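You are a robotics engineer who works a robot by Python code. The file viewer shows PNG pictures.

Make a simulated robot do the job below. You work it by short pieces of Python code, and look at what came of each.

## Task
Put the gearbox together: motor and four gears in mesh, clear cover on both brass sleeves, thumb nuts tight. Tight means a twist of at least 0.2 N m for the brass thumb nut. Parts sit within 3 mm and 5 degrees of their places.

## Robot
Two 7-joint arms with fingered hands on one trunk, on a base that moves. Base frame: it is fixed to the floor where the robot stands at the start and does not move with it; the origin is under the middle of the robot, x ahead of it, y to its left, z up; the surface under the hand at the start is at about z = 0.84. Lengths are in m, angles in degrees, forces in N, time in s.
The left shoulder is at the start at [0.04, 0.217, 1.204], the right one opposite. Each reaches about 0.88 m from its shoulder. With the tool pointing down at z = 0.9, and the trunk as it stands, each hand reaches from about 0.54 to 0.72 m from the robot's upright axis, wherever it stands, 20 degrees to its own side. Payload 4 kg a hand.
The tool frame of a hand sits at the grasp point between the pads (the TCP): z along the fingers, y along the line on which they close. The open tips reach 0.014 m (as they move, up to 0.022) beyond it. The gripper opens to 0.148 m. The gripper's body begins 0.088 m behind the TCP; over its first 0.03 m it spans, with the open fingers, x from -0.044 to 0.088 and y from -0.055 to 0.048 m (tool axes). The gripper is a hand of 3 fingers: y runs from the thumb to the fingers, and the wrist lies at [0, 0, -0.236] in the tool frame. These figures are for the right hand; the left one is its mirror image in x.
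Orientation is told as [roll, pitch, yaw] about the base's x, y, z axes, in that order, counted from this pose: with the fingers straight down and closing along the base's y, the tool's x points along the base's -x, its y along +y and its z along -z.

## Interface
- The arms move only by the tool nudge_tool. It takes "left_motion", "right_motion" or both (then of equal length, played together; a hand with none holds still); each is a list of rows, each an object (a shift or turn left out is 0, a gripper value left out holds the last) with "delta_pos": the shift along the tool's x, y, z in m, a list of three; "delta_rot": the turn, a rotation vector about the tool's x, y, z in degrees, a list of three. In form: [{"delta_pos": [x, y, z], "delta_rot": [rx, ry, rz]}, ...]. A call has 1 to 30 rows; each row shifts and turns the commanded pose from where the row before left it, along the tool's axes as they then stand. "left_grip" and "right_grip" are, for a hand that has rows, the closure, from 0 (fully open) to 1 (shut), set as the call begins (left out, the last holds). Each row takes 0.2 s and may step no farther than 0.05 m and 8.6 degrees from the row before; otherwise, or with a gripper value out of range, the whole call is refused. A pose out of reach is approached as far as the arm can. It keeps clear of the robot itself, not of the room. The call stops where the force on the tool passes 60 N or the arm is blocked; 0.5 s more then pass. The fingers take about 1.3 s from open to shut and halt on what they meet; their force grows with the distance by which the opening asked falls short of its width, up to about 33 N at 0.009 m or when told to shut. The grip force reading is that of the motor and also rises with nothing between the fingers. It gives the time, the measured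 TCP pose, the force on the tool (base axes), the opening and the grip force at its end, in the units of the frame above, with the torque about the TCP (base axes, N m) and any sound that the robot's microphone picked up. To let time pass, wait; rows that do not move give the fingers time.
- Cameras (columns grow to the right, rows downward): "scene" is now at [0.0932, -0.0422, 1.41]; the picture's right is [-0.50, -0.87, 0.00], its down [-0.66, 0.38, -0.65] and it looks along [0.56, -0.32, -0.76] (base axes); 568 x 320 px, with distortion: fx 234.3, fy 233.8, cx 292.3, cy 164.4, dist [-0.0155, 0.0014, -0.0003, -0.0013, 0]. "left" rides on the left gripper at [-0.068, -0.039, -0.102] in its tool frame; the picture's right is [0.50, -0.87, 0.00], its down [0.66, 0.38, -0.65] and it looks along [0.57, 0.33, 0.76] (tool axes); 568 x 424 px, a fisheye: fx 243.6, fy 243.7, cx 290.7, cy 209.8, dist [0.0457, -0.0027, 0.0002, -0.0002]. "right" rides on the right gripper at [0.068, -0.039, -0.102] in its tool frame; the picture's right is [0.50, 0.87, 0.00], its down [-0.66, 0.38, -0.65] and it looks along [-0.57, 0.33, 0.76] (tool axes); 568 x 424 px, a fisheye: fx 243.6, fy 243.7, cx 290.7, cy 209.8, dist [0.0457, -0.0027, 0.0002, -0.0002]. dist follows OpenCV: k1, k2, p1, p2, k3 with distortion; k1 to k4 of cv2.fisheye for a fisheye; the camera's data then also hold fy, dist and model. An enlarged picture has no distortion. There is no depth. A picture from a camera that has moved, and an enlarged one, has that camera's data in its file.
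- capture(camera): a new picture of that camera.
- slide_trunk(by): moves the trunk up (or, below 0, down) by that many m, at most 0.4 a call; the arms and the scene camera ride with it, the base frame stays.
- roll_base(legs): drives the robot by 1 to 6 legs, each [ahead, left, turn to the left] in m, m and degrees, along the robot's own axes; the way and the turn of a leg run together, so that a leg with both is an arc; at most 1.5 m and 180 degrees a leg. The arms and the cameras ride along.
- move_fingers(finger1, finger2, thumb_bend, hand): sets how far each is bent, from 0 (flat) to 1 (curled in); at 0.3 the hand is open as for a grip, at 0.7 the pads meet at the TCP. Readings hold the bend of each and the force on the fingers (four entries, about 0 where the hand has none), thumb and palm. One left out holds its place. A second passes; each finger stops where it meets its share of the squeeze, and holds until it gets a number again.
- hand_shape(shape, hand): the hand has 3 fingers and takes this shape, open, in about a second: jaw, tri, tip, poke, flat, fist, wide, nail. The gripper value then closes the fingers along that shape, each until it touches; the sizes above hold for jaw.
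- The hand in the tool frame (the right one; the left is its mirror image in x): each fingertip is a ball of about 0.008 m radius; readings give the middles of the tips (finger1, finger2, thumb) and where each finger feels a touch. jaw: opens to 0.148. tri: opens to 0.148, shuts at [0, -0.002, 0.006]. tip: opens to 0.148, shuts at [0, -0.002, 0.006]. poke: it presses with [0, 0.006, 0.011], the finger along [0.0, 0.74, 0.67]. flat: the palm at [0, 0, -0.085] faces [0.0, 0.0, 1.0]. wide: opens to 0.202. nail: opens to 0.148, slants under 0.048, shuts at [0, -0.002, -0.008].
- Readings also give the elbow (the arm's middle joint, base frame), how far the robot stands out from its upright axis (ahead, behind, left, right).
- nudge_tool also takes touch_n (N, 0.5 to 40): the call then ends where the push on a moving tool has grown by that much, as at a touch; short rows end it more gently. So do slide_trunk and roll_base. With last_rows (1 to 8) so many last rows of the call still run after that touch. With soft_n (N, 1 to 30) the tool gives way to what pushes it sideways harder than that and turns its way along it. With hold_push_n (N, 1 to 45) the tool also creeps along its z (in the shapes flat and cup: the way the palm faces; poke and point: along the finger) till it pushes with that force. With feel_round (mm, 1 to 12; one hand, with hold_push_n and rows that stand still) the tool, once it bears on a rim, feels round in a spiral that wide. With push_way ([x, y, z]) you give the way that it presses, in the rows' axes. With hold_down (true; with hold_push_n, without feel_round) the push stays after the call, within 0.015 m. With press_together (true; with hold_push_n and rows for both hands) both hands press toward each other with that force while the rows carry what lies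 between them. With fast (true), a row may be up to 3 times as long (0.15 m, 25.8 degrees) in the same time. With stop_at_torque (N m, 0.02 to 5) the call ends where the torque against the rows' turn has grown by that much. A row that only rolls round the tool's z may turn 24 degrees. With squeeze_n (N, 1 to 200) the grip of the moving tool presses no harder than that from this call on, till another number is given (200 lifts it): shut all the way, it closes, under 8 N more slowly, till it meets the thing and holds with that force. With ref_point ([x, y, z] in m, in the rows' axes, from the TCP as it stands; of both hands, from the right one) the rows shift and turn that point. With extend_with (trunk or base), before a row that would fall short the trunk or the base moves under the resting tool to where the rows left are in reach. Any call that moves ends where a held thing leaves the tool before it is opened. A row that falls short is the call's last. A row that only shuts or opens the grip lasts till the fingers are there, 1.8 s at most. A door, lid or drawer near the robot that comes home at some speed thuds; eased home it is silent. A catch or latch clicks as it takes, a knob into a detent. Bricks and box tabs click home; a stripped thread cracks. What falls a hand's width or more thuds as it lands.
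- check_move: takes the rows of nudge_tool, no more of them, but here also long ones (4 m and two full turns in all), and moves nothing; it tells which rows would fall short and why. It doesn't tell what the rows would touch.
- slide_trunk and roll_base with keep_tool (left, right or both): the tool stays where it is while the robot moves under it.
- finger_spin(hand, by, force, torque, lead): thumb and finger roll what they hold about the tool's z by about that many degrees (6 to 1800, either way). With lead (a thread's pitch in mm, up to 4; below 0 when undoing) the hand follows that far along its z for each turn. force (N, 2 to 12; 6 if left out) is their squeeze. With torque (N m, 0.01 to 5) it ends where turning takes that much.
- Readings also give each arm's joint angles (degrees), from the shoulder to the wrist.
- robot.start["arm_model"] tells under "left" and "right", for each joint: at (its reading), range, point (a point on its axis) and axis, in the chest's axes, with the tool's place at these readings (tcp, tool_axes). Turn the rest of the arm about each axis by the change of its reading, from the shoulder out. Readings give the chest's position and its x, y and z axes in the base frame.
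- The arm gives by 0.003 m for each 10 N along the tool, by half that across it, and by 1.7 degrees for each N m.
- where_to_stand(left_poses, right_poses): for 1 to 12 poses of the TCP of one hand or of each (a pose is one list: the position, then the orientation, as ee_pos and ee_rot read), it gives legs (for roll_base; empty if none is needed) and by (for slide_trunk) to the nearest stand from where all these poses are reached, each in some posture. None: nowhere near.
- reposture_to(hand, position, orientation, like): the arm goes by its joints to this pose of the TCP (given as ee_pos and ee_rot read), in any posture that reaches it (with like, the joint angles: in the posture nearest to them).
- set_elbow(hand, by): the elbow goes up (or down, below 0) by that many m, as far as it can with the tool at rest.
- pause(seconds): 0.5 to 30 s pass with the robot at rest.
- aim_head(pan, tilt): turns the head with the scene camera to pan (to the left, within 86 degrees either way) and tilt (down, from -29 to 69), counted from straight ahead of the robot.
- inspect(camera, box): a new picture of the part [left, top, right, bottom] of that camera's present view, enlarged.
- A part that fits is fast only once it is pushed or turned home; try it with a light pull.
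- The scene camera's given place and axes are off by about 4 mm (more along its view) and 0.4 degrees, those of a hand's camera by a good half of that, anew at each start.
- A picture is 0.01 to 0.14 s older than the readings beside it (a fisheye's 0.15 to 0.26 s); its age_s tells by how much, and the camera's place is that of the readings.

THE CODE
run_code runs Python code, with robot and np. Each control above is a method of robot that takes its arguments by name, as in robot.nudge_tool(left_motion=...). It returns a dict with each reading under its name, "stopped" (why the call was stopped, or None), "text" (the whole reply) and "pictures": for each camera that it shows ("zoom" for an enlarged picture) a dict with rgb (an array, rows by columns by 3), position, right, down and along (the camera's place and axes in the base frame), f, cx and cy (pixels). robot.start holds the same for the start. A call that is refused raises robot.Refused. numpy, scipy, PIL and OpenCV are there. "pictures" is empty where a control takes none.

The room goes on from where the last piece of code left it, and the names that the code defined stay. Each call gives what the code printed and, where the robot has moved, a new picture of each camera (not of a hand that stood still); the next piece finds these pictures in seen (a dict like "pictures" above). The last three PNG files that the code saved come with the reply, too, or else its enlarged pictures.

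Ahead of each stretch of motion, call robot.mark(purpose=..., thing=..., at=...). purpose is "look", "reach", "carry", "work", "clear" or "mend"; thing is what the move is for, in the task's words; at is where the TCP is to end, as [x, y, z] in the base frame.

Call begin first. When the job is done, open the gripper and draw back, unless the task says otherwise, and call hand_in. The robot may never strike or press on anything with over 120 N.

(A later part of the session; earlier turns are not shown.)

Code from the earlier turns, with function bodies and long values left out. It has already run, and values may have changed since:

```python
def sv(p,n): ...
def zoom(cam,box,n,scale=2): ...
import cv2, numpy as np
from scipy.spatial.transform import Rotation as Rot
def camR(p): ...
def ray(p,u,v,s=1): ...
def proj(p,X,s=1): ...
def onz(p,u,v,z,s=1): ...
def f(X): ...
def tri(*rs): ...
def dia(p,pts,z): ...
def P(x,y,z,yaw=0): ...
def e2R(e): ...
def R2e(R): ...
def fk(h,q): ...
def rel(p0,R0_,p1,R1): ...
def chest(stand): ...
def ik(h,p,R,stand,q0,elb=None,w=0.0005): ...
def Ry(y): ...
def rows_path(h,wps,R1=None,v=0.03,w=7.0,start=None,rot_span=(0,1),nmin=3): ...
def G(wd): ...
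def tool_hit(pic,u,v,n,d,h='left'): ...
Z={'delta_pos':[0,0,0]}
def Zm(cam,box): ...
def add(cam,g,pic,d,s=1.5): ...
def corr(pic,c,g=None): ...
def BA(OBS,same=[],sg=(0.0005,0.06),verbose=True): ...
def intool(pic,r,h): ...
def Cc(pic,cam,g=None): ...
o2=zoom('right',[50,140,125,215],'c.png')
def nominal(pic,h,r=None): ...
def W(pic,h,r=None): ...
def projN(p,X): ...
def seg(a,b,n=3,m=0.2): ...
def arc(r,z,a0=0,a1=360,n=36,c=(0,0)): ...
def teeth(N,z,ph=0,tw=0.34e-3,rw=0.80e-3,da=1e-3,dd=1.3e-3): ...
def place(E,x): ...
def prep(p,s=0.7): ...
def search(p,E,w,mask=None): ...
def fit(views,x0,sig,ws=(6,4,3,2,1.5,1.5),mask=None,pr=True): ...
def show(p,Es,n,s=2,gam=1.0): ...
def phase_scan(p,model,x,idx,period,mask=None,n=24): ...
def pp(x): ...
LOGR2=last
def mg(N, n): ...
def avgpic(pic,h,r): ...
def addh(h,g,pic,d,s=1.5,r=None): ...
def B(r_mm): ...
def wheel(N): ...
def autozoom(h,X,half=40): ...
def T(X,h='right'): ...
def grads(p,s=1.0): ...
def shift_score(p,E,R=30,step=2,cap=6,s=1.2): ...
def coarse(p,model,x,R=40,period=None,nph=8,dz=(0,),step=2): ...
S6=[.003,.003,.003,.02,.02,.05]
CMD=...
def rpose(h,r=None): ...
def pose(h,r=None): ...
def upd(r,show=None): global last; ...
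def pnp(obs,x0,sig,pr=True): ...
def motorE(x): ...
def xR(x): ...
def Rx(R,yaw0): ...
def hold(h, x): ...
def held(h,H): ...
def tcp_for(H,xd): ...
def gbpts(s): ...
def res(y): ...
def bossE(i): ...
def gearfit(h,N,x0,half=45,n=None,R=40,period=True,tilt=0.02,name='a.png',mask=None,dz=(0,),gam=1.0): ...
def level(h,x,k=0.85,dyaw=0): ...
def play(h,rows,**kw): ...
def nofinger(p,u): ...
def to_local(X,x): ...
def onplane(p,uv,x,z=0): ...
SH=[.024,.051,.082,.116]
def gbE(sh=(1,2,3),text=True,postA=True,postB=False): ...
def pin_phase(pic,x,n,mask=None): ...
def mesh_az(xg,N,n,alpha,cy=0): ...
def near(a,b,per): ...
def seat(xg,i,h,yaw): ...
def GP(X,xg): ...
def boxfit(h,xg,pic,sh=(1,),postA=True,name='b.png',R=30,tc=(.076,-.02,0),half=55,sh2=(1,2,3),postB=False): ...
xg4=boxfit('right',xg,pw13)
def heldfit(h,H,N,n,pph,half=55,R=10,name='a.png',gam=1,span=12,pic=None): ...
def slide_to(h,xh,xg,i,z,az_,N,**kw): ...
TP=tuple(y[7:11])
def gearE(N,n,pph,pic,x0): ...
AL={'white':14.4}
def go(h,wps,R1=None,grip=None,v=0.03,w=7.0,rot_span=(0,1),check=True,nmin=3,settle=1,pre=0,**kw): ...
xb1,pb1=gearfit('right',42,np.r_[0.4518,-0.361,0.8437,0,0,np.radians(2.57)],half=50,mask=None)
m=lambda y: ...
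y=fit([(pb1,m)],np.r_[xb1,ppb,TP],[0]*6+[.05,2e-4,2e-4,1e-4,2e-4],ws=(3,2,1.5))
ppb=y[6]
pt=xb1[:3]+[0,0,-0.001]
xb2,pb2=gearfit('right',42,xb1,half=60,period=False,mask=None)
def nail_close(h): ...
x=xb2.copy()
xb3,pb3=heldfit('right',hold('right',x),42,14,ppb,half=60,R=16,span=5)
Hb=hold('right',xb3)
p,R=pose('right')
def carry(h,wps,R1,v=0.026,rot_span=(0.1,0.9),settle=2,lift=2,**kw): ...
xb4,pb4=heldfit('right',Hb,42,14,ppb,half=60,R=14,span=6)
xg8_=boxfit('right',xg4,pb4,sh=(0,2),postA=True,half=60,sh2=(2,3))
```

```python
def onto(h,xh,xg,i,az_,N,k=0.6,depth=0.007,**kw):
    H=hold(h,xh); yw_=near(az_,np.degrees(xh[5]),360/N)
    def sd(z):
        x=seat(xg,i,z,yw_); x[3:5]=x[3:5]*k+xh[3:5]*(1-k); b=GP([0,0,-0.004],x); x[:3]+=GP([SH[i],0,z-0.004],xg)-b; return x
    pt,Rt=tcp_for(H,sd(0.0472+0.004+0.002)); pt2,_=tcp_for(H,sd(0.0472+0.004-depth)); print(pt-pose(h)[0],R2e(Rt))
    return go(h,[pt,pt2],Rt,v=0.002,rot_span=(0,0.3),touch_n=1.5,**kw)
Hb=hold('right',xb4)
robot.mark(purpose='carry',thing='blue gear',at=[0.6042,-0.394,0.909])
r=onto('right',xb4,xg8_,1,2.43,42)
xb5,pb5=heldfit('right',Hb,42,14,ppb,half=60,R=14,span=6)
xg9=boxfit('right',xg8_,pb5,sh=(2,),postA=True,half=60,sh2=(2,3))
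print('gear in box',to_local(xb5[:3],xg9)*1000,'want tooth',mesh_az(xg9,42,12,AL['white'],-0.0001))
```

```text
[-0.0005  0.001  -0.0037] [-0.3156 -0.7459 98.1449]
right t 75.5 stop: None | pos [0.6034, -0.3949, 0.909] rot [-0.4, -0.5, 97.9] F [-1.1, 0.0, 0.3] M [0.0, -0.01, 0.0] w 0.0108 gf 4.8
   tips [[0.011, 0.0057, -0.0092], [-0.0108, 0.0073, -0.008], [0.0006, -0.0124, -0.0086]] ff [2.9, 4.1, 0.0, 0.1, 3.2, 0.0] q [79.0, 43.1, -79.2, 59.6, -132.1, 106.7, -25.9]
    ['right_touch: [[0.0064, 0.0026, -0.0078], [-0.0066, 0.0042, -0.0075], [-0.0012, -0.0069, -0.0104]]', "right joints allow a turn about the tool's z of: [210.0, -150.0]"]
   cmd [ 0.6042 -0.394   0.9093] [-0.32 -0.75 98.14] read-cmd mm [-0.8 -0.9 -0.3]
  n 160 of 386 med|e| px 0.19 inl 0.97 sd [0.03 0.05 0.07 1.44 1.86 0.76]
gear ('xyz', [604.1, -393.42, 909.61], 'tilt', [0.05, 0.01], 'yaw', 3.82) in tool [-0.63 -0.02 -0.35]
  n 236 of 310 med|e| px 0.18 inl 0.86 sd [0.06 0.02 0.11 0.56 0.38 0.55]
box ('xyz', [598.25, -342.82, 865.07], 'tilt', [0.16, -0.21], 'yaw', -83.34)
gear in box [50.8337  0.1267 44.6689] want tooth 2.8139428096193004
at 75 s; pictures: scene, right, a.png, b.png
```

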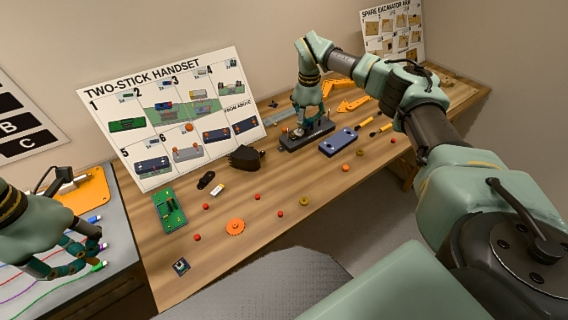

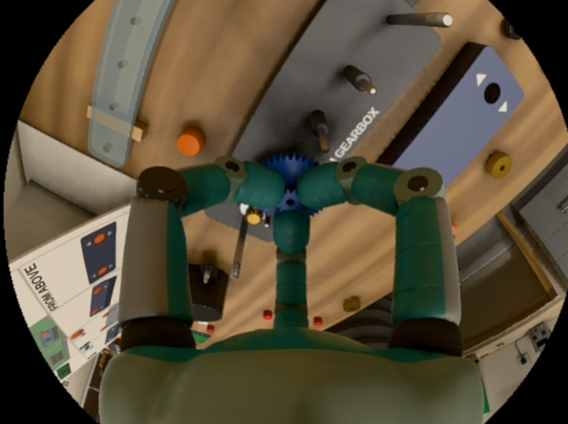

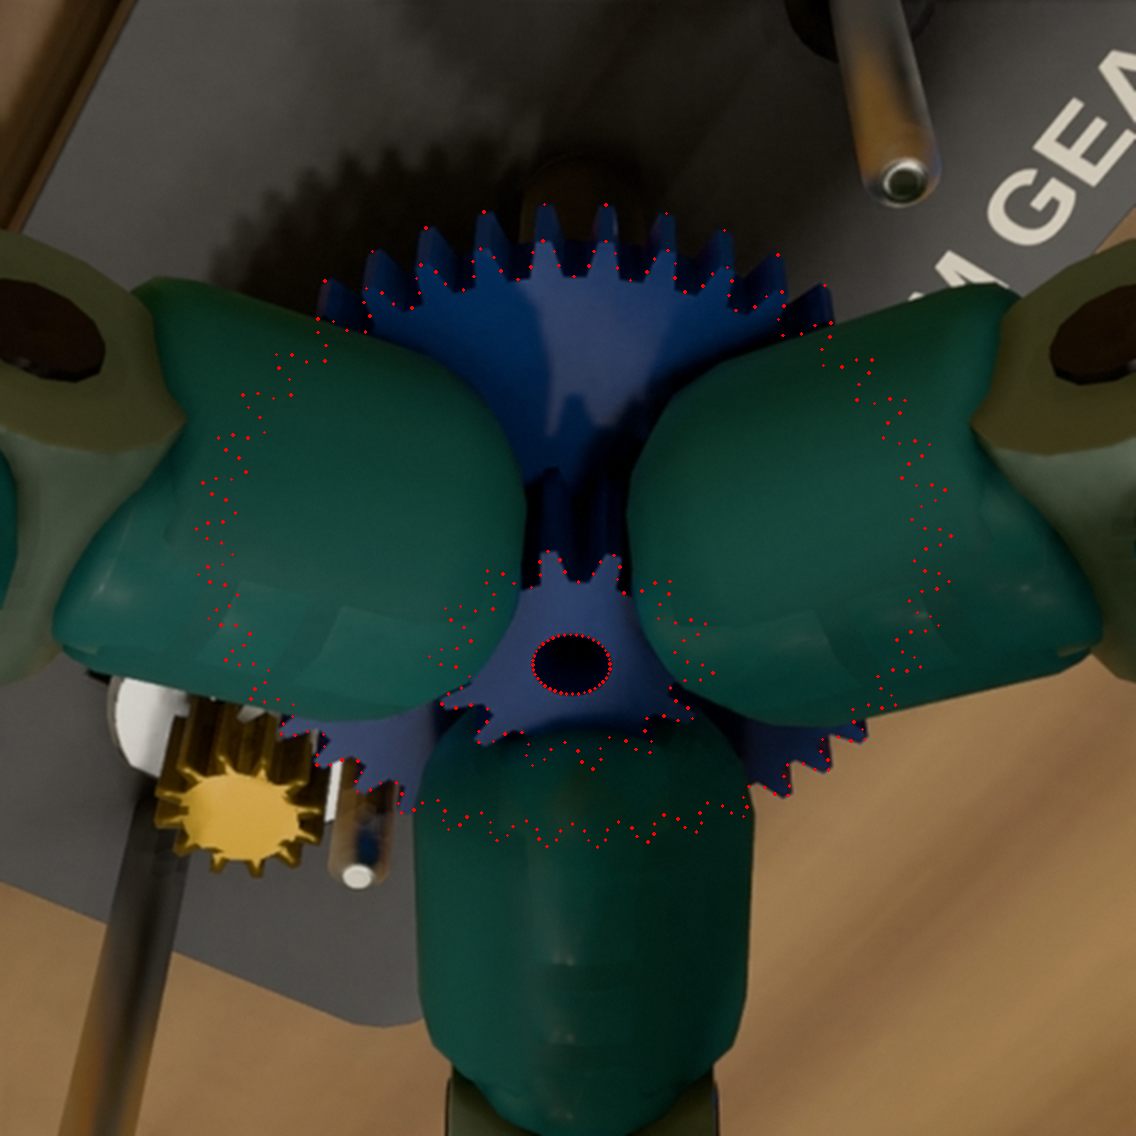

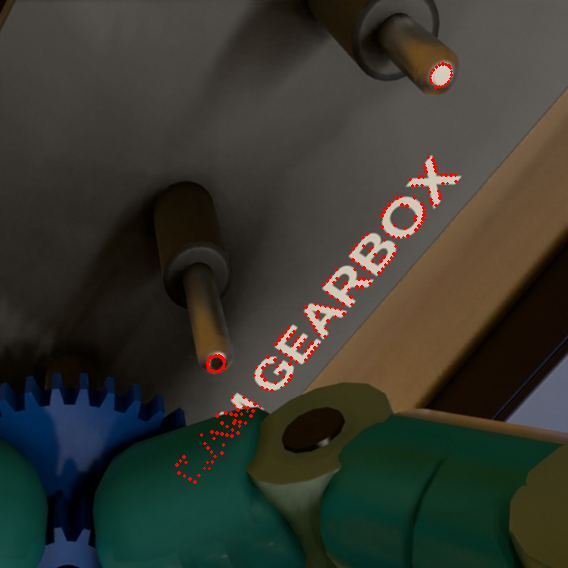

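```python
Hb=hold('right',xb5)
robot.mark(purpose='carry',thing='blue gear',at=[0.6042,-0.394,0.893])
r=slide_to('right',xb5,xg9,1,0.0287,3.0,42,v=0.004,touch_n=2)
xb6,pb6=heldfit('right',Hb,42,14,ppb,half=60,R=14,span=6)
xg10=boxfit('right',xg9,pb6,sh=(0,1,2),postA=False,half=60,sh2=(2,3))
print('gear in box',to_local(xb6[:3],xg10)*1000,'want tooth',mesh_az(xg10,42,12,AL['white'],-0.0001))
```

```text
shift [ -0.09  -0.15 -15.97] turn -0.82
right t 77.1 stop: None | pos [0.6047, -0.3942, 0.8935] rot [-0.4, -0.5, 97.3] F [0.0, -0.1, 0.7] M [-0.02, -0.01, -0.01] w 0.0109 gf 3.3
   tips [[0.011, 0.0057, -0.0092], [-0.0108, 0.0073, -0.008], [0.0006, -0.0124, -0.0086]] ff [1.9, 3.3, 0.1, 0.0, 3.1, 0.0] q [77.2, 42.6, -78.8, 58.8, -132.0, 104.8, -24.9]
    ['right_touch: [[0.0056, 0.0025, -0.0078], [-0.0058, 0.0039, -0.0075], [0.0006, -0.0068, -0.0088]]', "right joints allow a turn about the tool's z of: [210.0, -150.0]"]
   cmd [ 0.6041 -0.3942  0.8933] [-0.32 -0.75 97.32] read-cmd mm [ 0.6 -0.   0.2]
  n 154 of 386 med|e| px 0.18 inl 0.92 sd [0.03 0.04 0.07 1.66 1.55 0.83]
gear ('xyz', [604.16, -393.78, 893.49], 'tilt', [0.73, -0.6], 'yaw', 4.44) in tool [-0.4  -0.12 -0.2 ]
  n 237 of 326 med|e| px 0.2 inl 0.83 sd [0.04 0.01 0.04 0.4  0.26 0.31]
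box ('xyz', [598.78, -343.15, 864.33], 'tilt', [0.23, -0.07], 'yaw', -83.88)
gear in box [50.809  -0.0046 29.3539] want tooth 2.28131510610873
at 77 s; pictures: scene, right, a.png, b.png
```

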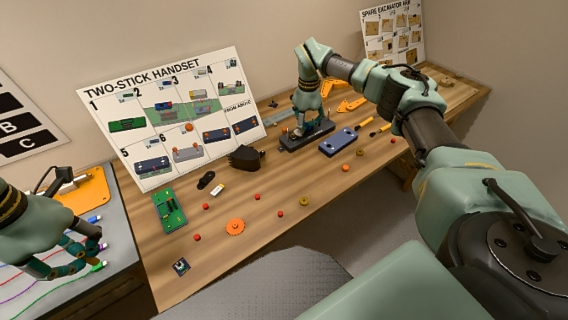

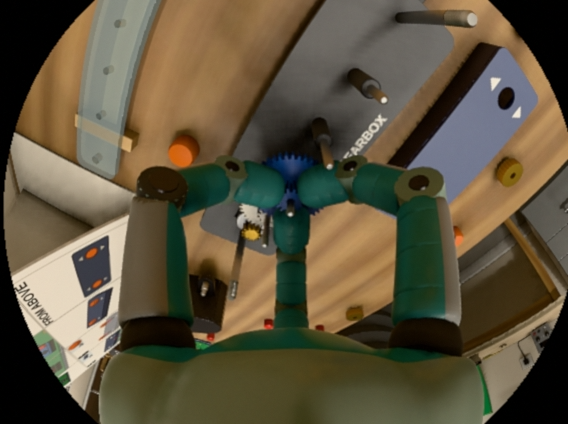

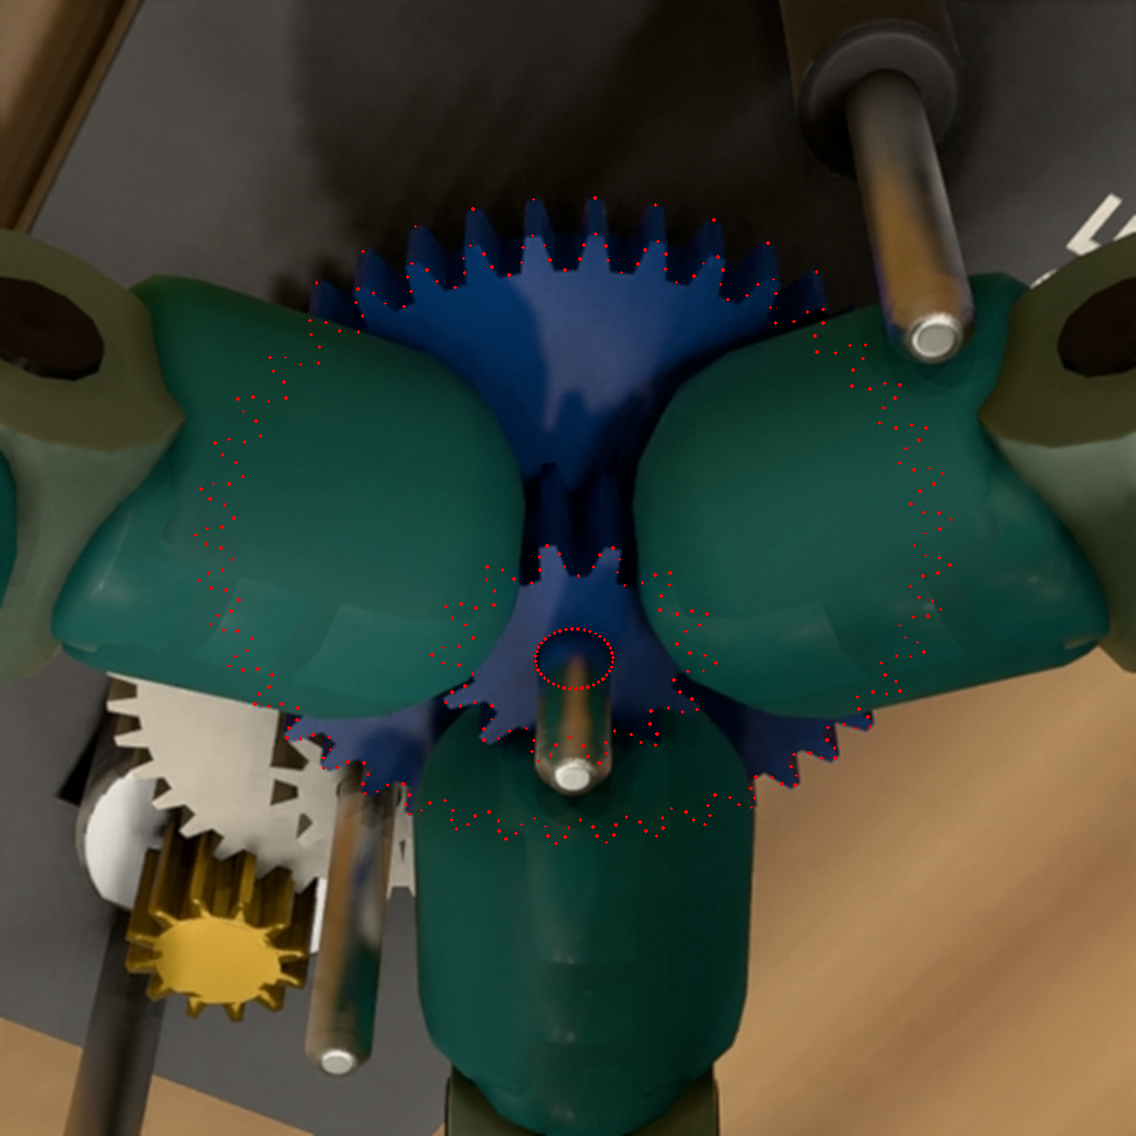

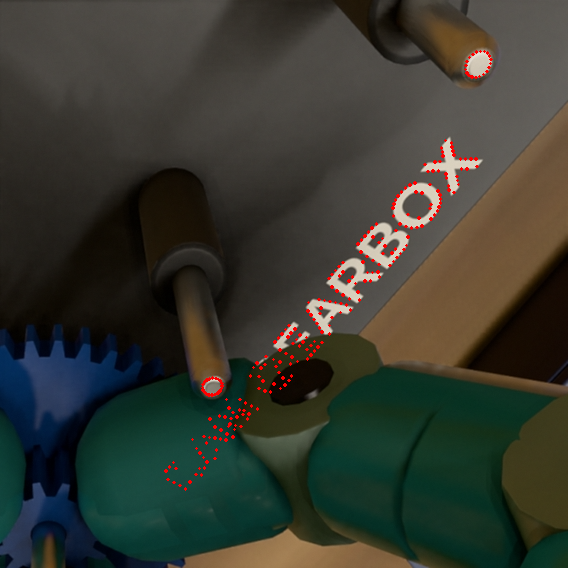

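```python
def mesh_in(h,xh,xg,i,z,az_,N,**kw):
    top=GP([0,0,0.008],xh); goal=GP([SH[i],0,z+0.008],xg); p,R=pose(h)
    dy=near(az_,np.degrees(xh[5]),360/N)-np.degrees(xh[5]); Rz=Rot.from_euler('z',dy,degrees=True).as_matrix()
    pt=goal+Rz@(p-top); print('shift',np.round((pt-p)*1000,2),'turn',round(dy,2))
    mid=np.r_[pt[:2],p[2]-0.0006]; R1=Rz@R; n=int(np.ceil((mid[2]-pt[2])/0.0012))
    rows=[rel(p,R,(p+mid)/2,Rot.from_euler('z',dy*.6,degrees=True).as_matrix()@R)]
    rows.append(rel((p+mid)/2,Rot.from_euler('z',dy*.6,degrees=True).as_matrix()@R,mid,R1))
    rows+=[rel(mid,R1,mid+(pt-mid)/n,R1)]*n+[Z]
    return play(h,rows,touch_n=1.5,**kw)
Hb=hold('right',xb6)
robot.mark(purpose='work',thing='blue gear',at=[0.6042,-0.394,0.886])
r=mesh_in('right',xb6,xg10,1,0.0218,2.28,42)
xb7,pb7=heldfit('right',Hb,42,14,ppb,half=60,R=14,span=6)
xg11=boxfit('right',xg10,pb7,sh=(0,1,2),postA=False,half=60,sh2=(2,3),name=None)
print('gear in box',to_local(xb7[:3],xg11)*1000,'want tooth',mesh_az(xg11,42,12,AL['white'],-0.0001))
```

```text
shift [ 0.1  -0.09 -7.55] turn -2.16
right t 79.7 stop: stopped in row 9 (right hand): the force on the tool changed by as much as was asked; the commanded pose now lies on the row's line, as far along as the tool got | pos [0.6032, -0.3951, 0.8861] rot [-0.2, -0.5, 95.3] F [0.8, 0.1, -0.3] M [0.0, 0.01, 0.02] w 0.0108 gf 4.2
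   tips [[0.011, 0.0057, -0.0092], [-0.0114, 0.0073, -0.0094], [0.0006, -0.0124, -0.0086]] ff [2.0, 3.0, 0.0, 0.0, 3.1, 0.0] q [76.4, 42.4, -78.4, 58.4, -132.1, 104.2, -22.8]
    ['right_touch: [[0.0057, 0.0025, -0.0083], [-0.0049, 0.0036, -0.0079], [0.0, -0.0072, -0.0086]]', "right joints allow a turn about the tool's z of: [210.0, -150.0]"]
   cmd [ 0.6042 -0.3943  0.8857] [-0.32 -0.75 95.16] read-cmd mm [-1.  -0.8  0.4]
   stopped on the line at [ 0.6042 -0.3943  0.8861] [-0.32 -0.75 95.16]
  n 156 of 386 med|e| px 0.16 inl 0.93 sd [0.03 0.04 0.07 1.39 1.45 0.68]
gear ('xyz', [604.17, -394.09, 886.53], 'tilt', [0.48, -0.24], 'yaw', 3.09) in tool [-0.2   0.   -0.44]
  n 195 of 326 med|e| px 0.23 inl 0.83 sd [0.04 0.02 0.07 0.41 0.26 0.41]
box ('xyz', [599.18, -343.6, 865.61], 'tilt', [0.25, -0.25], 'yaw', -83.93)
gear in box [50.6484 -0.2795 21.1101] want tooth 2.2309526356804756
at 80 s; pictures: scene, right, a.png
```

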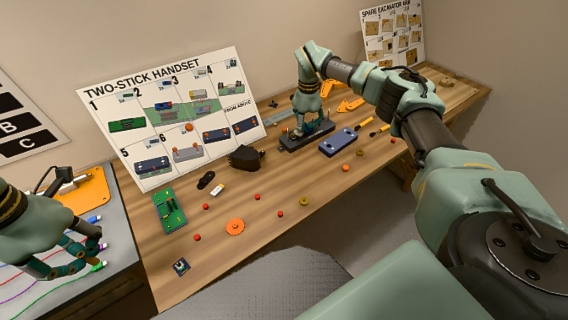

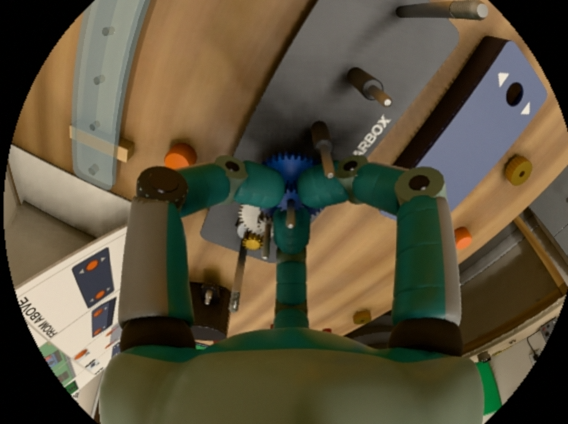

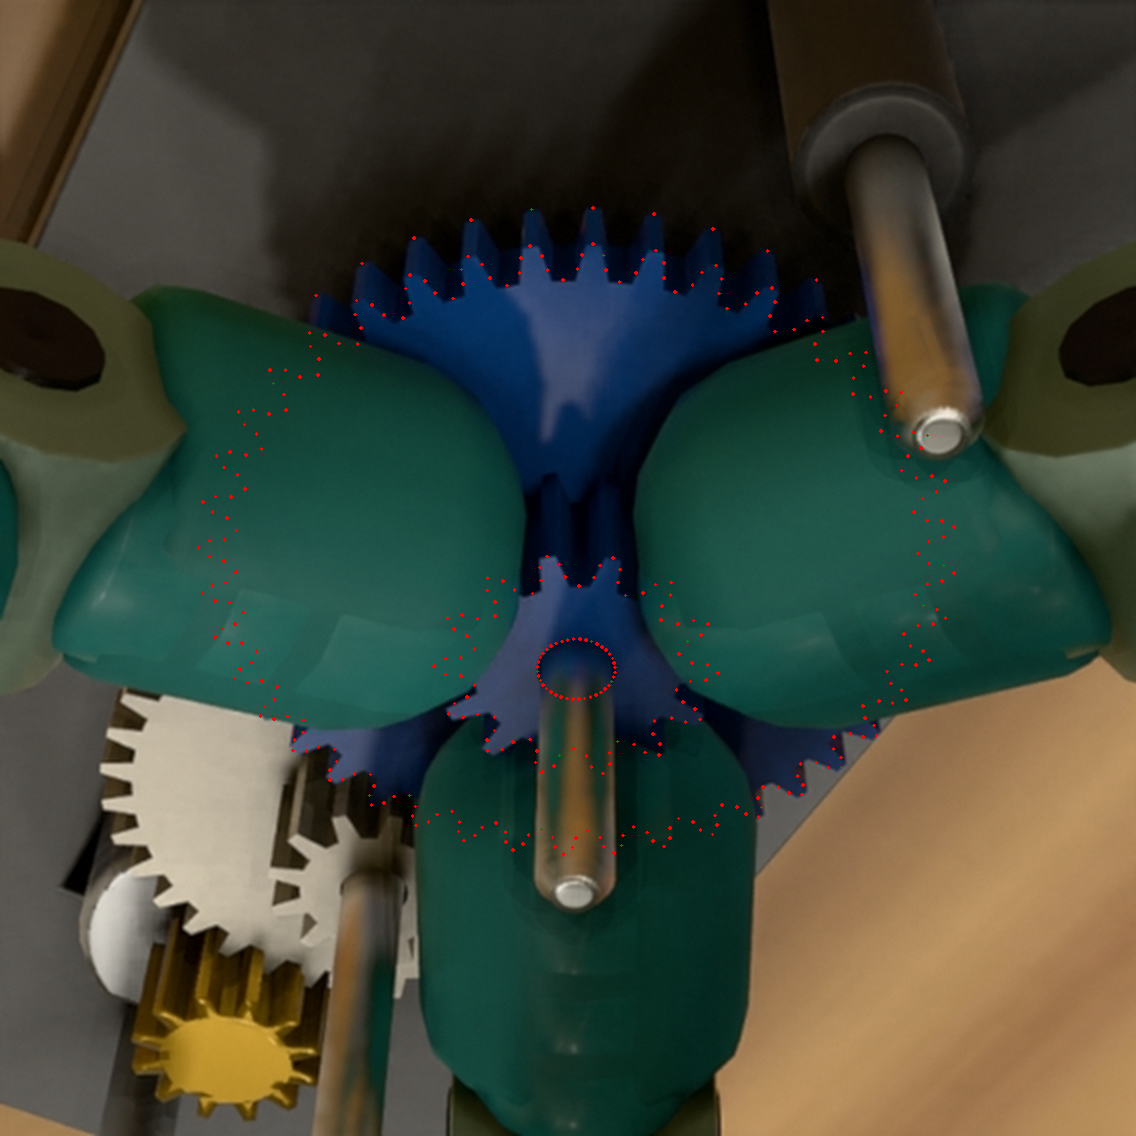

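```python
p,R=pose('right')
robot.mark(purpose='clear',thing='blue gear',at=f(p+[0,0,0.05]))
r=go('right',[p+[0,0,0.05]],grip=G(0.02),v=0.014,pre=1,settle=0)
x=xb7.copy(); x[3:5]=0; x[2]+=0.002
xb8,pb8=heldfit('right',hold('right',x),42,14,ppb,half=50,R=25,span=4)
xg12=boxfit('right',xg11,None,half=60,sh2=(2,3))
print('gear in box',to_local(xb8[:3],xg12)*1000,'pinion tooth from row',np.degrees(xb8[5]+ppb-xg12[5])%(360/14))
```

```text
right t 82.0 stop: None | pos [0.6041, -0.3951, 0.9358] rot [-0.2, -0.5, 95.3] F [-0.7, 0.4, -0.9] M [-0.01, -0.02, 0.01] w 0.0191 gf 0.2
   tips [[0.0152, 0.0094, -0.0072], [-0.0151, 0.0087, -0.0086], [-0.0005, -0.0165, -0.0071]] ff [0.0, 0.1, 0.0, 0.0, 0.0, 0.0] q [82.1, 43.6, -80.5, 60.7, -132.0, 109.8, -24.2]
    ["right joints allow a turn about the tool's z of: [210.0, -150.0]"]
   cmd [ 0.6042 -0.3943  0.9361] [-0.32 -0.75 95.16] read-cmd mm [-0.1 -0.8 -0.3]
  n 321 of 385 med|e| px 0.2 inl 0.92 sd [0.02 0.03 0.07 1.2  1.2  0.49]
gear ('xyz', [604.59, -394.05, 889.44], 'tilt', [0.19, -0.15], 'yaw', 2.45) in tool [ 0.41 -0.17 46.64]
  n 256 of 266 med|e| px 0.08 inl 0.96 sd [0.06 0.02 0.09 0.65 0.44 0.53]
box ('xyz', [599.48, -343.59, 868.31], 'tilt', [0.27, -0.17], 'yaw', -83.99)
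gear in box [50.6231 -0.1197 21.3599] pinion tooth from row 14.254442694422316
at 82 s; pictures: scene, right, a.png, b.png
```

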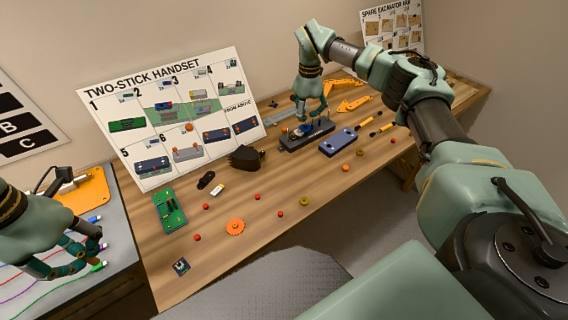

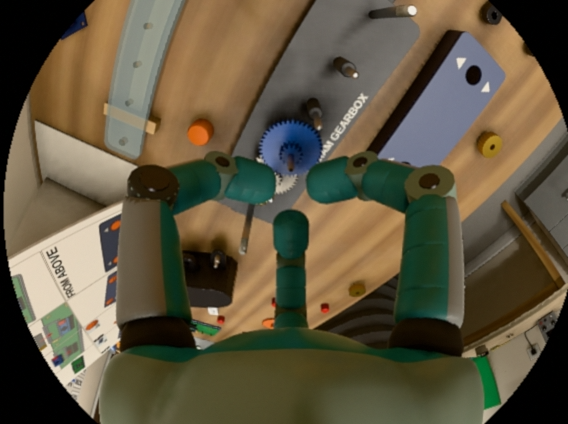

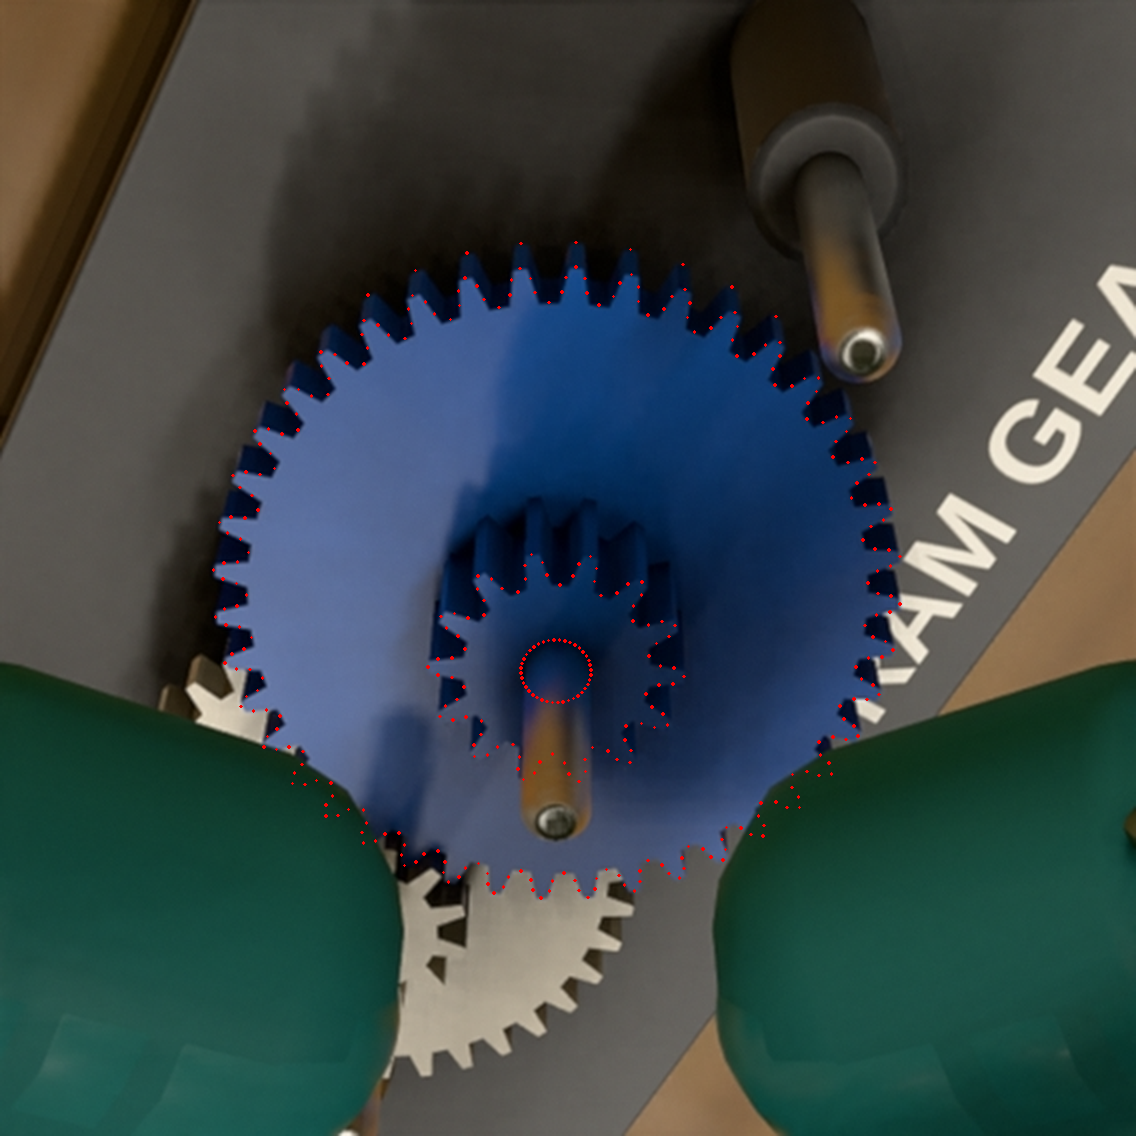

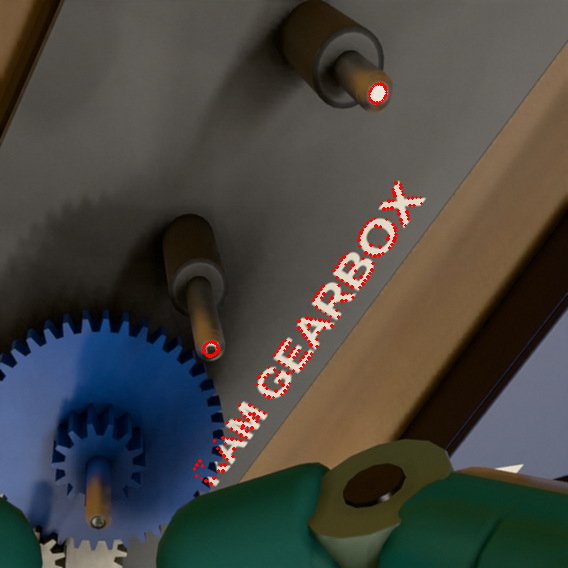

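```python
AL['blue']=14.25
po=W(o2,'right',LOGR2); c=onz(po,590,673,0.8505,2); x=np.r_[c[:2],0.8425,0,0,0]
x=coarse(po,wheel(48),x,10,2*np.pi/48,step=1); xo=fit([(po,wheel(48))],x,S6); print(pp(xo))
want=mesh_az(xg12,48,14,AL['blue'],-0.00012); turn=near(want-np.degrees(xo[5]),0,7.5); print(want,turn)
ypick=97.5-turn
robot.mark(purpose='reach',thing='orange gear',at=[0.4027,-0.0556,0.868])
r=go('right',[[0.545,-0.32,0.95],[0.42,-0.09,0.91],[0.4027,-0.0556,0.868]],Ry(ypick),grip=G(0.023),v=0.04,settle=2)
xo1,po1=gearfit('right',48,np.r_[0.4027,-0.0556,0.8425,0,0,xo[5]],half=55,mask=nofinger)
ppo=pin_phase(po1,xo1,14); print(np.degrees(ppo)); show(po1,gearE(48,14,ppo,po1,xo1)(xo1),'a.png')
```

```text
n 287 of 288 med|e| px 0.13 inl 0.98 sd [0.06 0.13 0.1  0.72 0.69 0.53]
('xyz', [403.43, -55.95, 842.83], 'tilt', [0.12, -0.01], 'yaw', 3.48, 'rest', [])
5.886762695415456 2.4036267716161825
right t 86.2 stop: None | pos [0.4005, -0.0557, 0.8655] rot [0.1, 0.1, 95.2] F [-0.4, -0.6, -0.6] M [-0.02, 0.0, 0.02] w 0.0222 gf 0.1
   tips [[0.0159, 0.0097, -0.0073], [-0.0164, 0.0099, -0.0085], [-0.0004, -0.0192, -0.0075]] ff [0.0, 0.0, 0.0, 0.1, 0.0, 0.1] q [69.5, 23.3, -84.8, 114.8, -147.8, 116.8, 45.5]
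    ['right_mean force: [0.19, 0.1, 0.0]', "right joints allow a turn about the tool's z of: [140.0, -250.0]"]
   cmd [ 0.4027 -0.0556  0.868 ] [ 0.   0.  95.1] read-cmd mm [-2.2 -0.1 -2.5]
  n 179 of 288 med|e| px 0.1 inl 0.98 sd [0.02 0.03 0.06 1.09 1.23 0.39]
('xyz', [404.35, -57.0, 844.91], 'tilt', [0.04, -0.03], 'yaw', 3.33)
  n 83 of 84 med|e| px 0.51 inl 0.69 sd [0.   0.   0.   0.   0.   0.   2.12]
4.25785985293307
at 86 s; pictures: scene, right, a.png
```

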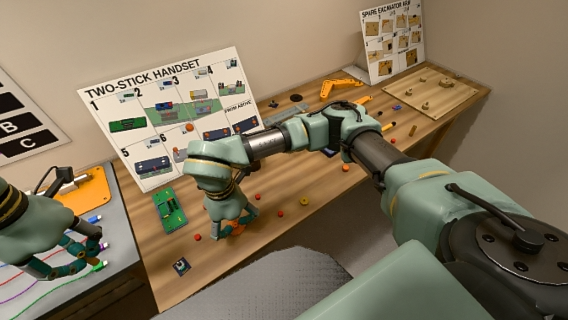

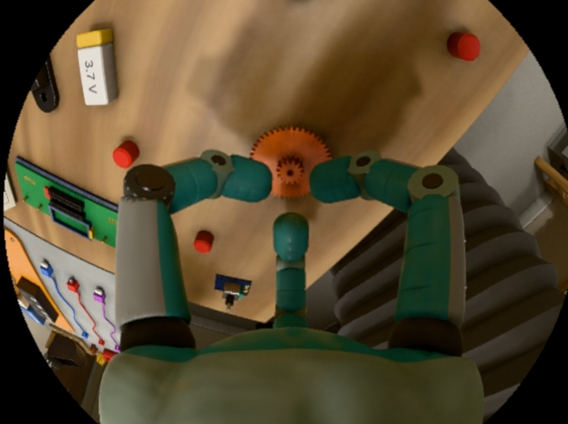

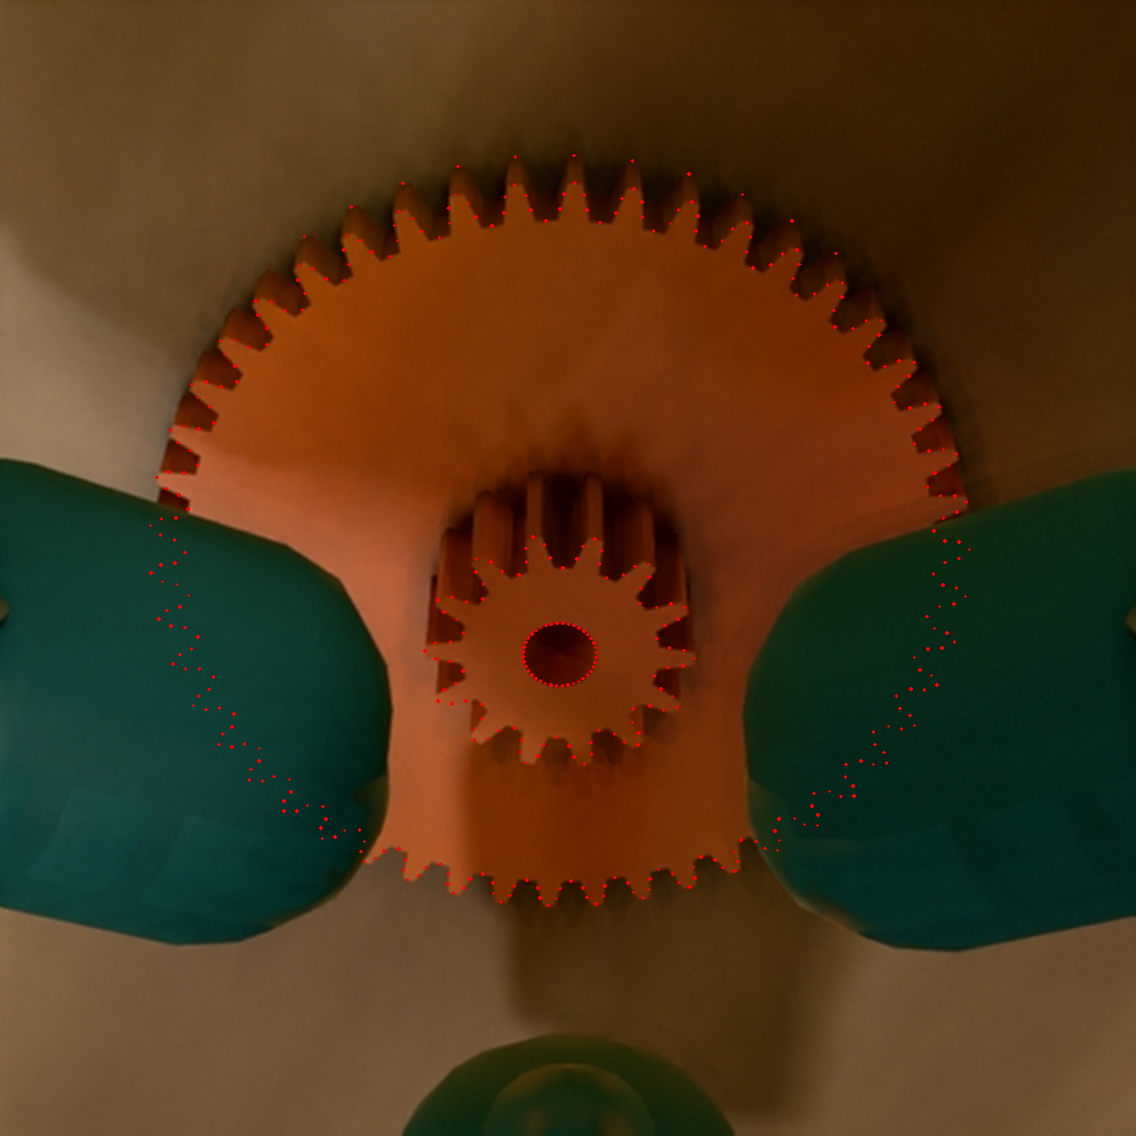

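```python
pt=np.array([0.4038,-0.0565,0.8425])
robot.mark(purpose='reach',thing='orange gear',at=f(pt))
r=go('right',[pt+[0,0,0.012],pt],v=0.004,touch_n=2.5,settle=0)
xo2,po2=gearfit('right',48,xo1,half=65,period=False,mask=nofinger,name='b.png'); off=T(xo2[:3]); print(off)
def nail_close(h,push=4):
    c0=pose(h); r=play(h,[Z,Z,Z,Z],**{h+'_grip':1.0},squeeze_n=5,hold_push_n=push)
    CMD[h]=(c0[0]-[0,0,0.001],c0[1]); return r
if np.hypot(*off[:2])<1.8 and abs(off[2])<1:
    nail_close('right')
    p,R=pose('right'); x=xo2.copy(); x[:3]=p+[0,0,0.001]
    xo3,po3=heldfit('right',hold('right',x),48,14,ppo,half=65,R=16,span=5)
```

```text
right t 88.8 stop: stopped in row 9 (right hand): the force on the tool changed by as much as was asked; the commanded pose now lies on the row's line, as far along as the tool got | pos [0.4026, -0.0574, 0.8439] rot [0.1, 0.1, 95.3] F [0.1, 0.5, 1.7] M [0.01, 0.06, 0.02] w 0.0229 gf 0.0
   tips [[0.0167, 0.0087, -0.0082], [-0.0164, 0.0099, -0.0085], [-0.0004, -0.0192, -0.0075]] ff [0.9, 0.4, 0.0, 0.0, 0.1, 0.0] q [67.3, 23.5, -85.9, 113.0, -149.2, 114.2, 45.1]
    ['right_touch: [[0.0145, 0.009, 0.0], [-0.0174, 0.0095, 0.0002], -]', "right joints allow a turn about the tool's z of: [140.0, -250.0]"]
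   cmd [ 0.4038 -0.0565  0.8425] [ 0.   0.  95.1] read-cmd mm [-1.2 -0.9  1.4]
   stopped on the line at [ 0.4038 -0.0565  0.8439] [ 0.   0.  95.1]
  n 136 of 288 med|e| px 0.09 inl 0.98 sd [0.03 0.05 0.08 1.23 1.14 0.46]
('xyz', [403.82, -55.34, 844.05], 'tilt', [0.1, -0.06], 'yaw', 3.11)
[-1.16 -0.12 -0.14]
right t 91.2 stop: None | pos [0.403, -0.0572, 0.8412] rot [0.0, 0.0, 95.2] F [1.6, -0.8, 3.7] M [0.0, -0.02, 0.0] w 0.0112 gf 5.1
   tips [[0.01, 0.0067, -0.0098], [-0.0109, 0.0073, -0.0094], [0.0009, -0.0123, -0.0085]] ff [3.8, 5.6, 0.1, 0.0, 6.3, 0.1] q [67.1, 23.5, -86.0, 113.0, -149.3, 114.1, 45.2]
    ['right_mean force: [0.25, 0.02, 3.76]', 'right_touch: [[0.0049, 0.0035, -0.0078], [-0.0084, 0.0042, -0.0077], [-0.0004, -0.0095, -0.0056]]', "right joints allow a turn about the tool's z of: [140.0, -250.0]"]
   cmd [ 0.4038 -0.0565  0.8439] [ 0.   0.  95.1] read-cmd mm [-0.8 -0.7 -2.7]
  n 215 of 423 med|e| px 0.15 inl 0.96 sd [0.03 0.04 0.06 0.96 1.08 0.47]
gear ('xyz', [403.87, -55.26, 843.88], 'tilt', [0.02, 0.06], 'yaw', 3.3) in tool [-1.23 -0.18 -0.97]
at 91 s; pictures: scene, right, b.png, a.png
```

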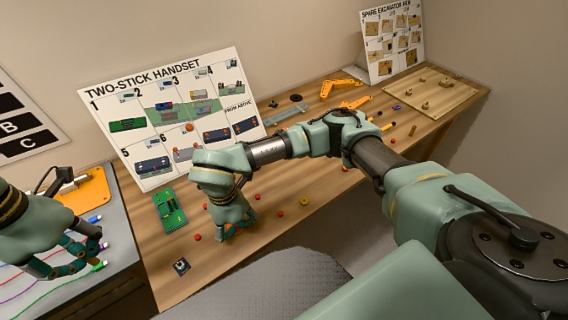

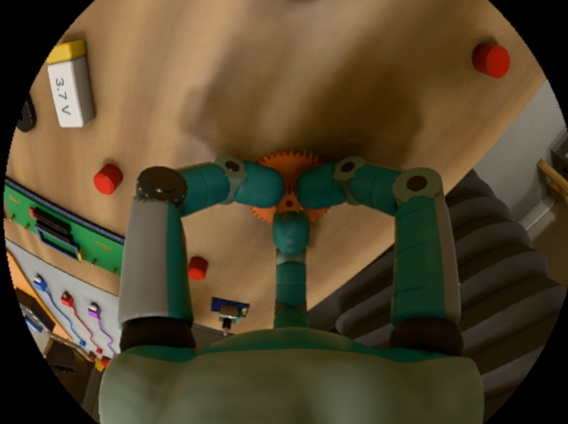

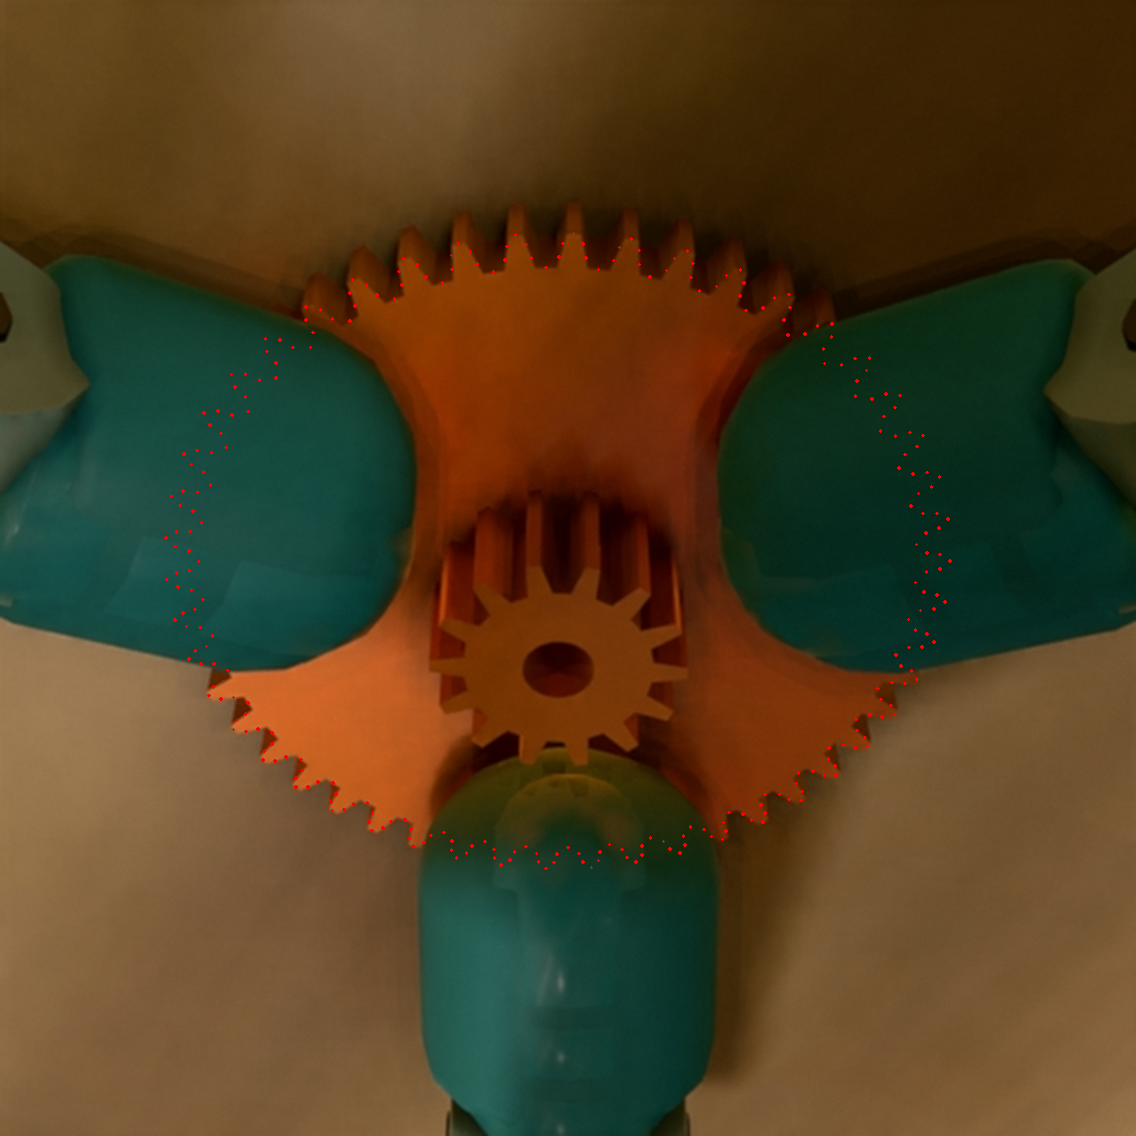

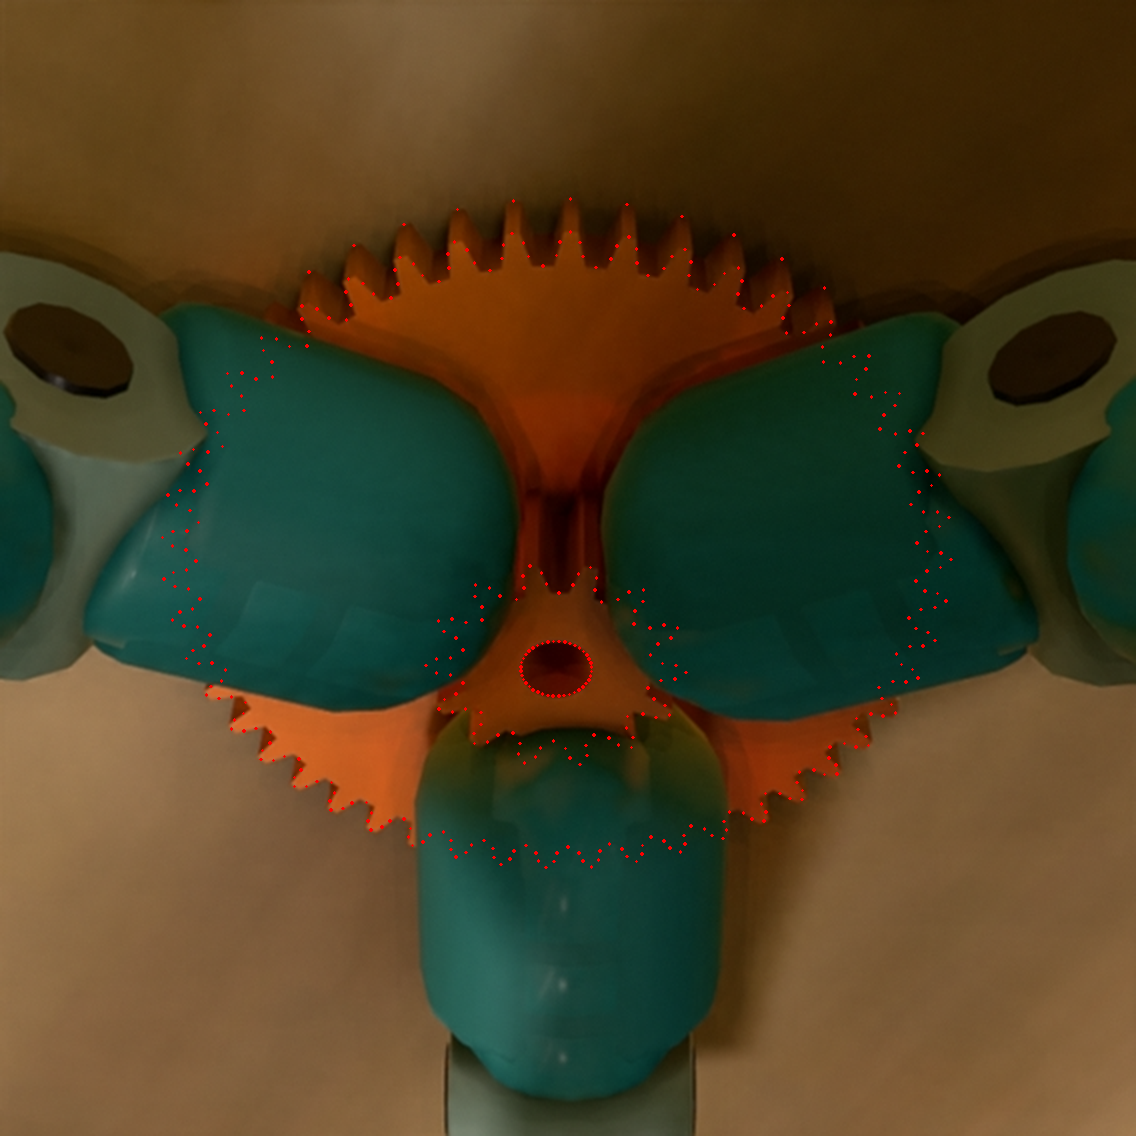

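```python
Ho=hold('right',xo3); p,R=pose('right')
robot.mark(purpose='carry',thing='orange gear',at=[0.6076,-0.4258,0.922])
r=carry('right',[p+[0.008,-0.02,0.045],[0.49,-0.27,0.93],[0.58,-0.405,0.936],[0.6076,-0.4260,0.923]],Ry(97.5),v=0.036)
xo4,po4=heldfit('right',Ho,48,14,ppo,half=65,R=14,span=6)
xg13=boxfit('right',xg9,po4,sh=(3,),postA=False,half=60,sh2=(3,),tc=(.095,-.015,0.01))
print('gear in box',to_local(xo4[:3],xg13)*1000,'want tooth',mesh_az(xg13,48,14,AL['blue'],-0.00012))
show(po4,[gearE(48,14,ppo,po4,xo4)(xo4),gbE((0,1,3),True)(xg13)],'a.png')
```

```text
right t 96.7 stop: None | pos [0.6066, -0.4271, 0.9213] rot [0.2, 0.3, 97.7] F [-0.1, -0.9, -0.5] M [0.01, 0.02, 0.03] w 0.0105 gf 4.9
   tips [[0.01, 0.0067, -0.0098], [-0.0109, 0.0073, -0.0094], [0.0009, -0.0123, -0.0085]] ff [3.1, 3.9, 0.1, 0.0, 3.8, 0.1] q [84.2, 43.4, -87.7, 53.9, -125.4, 104.1, -30.0]
    ['right_mean force: [0.13, -0.07, -0.3]', 'right_touch: [[0.0049, 0.0027, -0.0084], [-0.0065, 0.0033, -0.0084], [0.0006, -0.0069, -0.0092]]', "right joints allow a turn about the tool's z of: [210.0, -140.0]"]
   cmd [ 0.6076 -0.426   0.923 ] [ 0.   0.  97.5] read-cmd mm [-1.  -1.1 -1.7]
  n 197 of 423 med|e| px 0.18 inl 0.94 sd [0.03 0.04 0.06 1.25 1.2  0.58]
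gear ('xyz', [607.78, -425.14, 923.62], 'tilt', [-0.36, -0.46], 'yaw', 5.22) in tool [-0.83 -0.29 -0.62]
  n 145 of 266 med|e| px 0.17 inl 0.9 sd [0.23 0.11 0.41 0.97 0.83 1.33]
box ('xyz', [598.63, -342.32, 864.73], 'tilt', [0.14, -0.55], 'yaw', -83.99)
gear in box [83.247   1.0029 59.003 ] want tooth 5.892199143607456
at 97 s; pictures: scene, right, b.png, a.png
```

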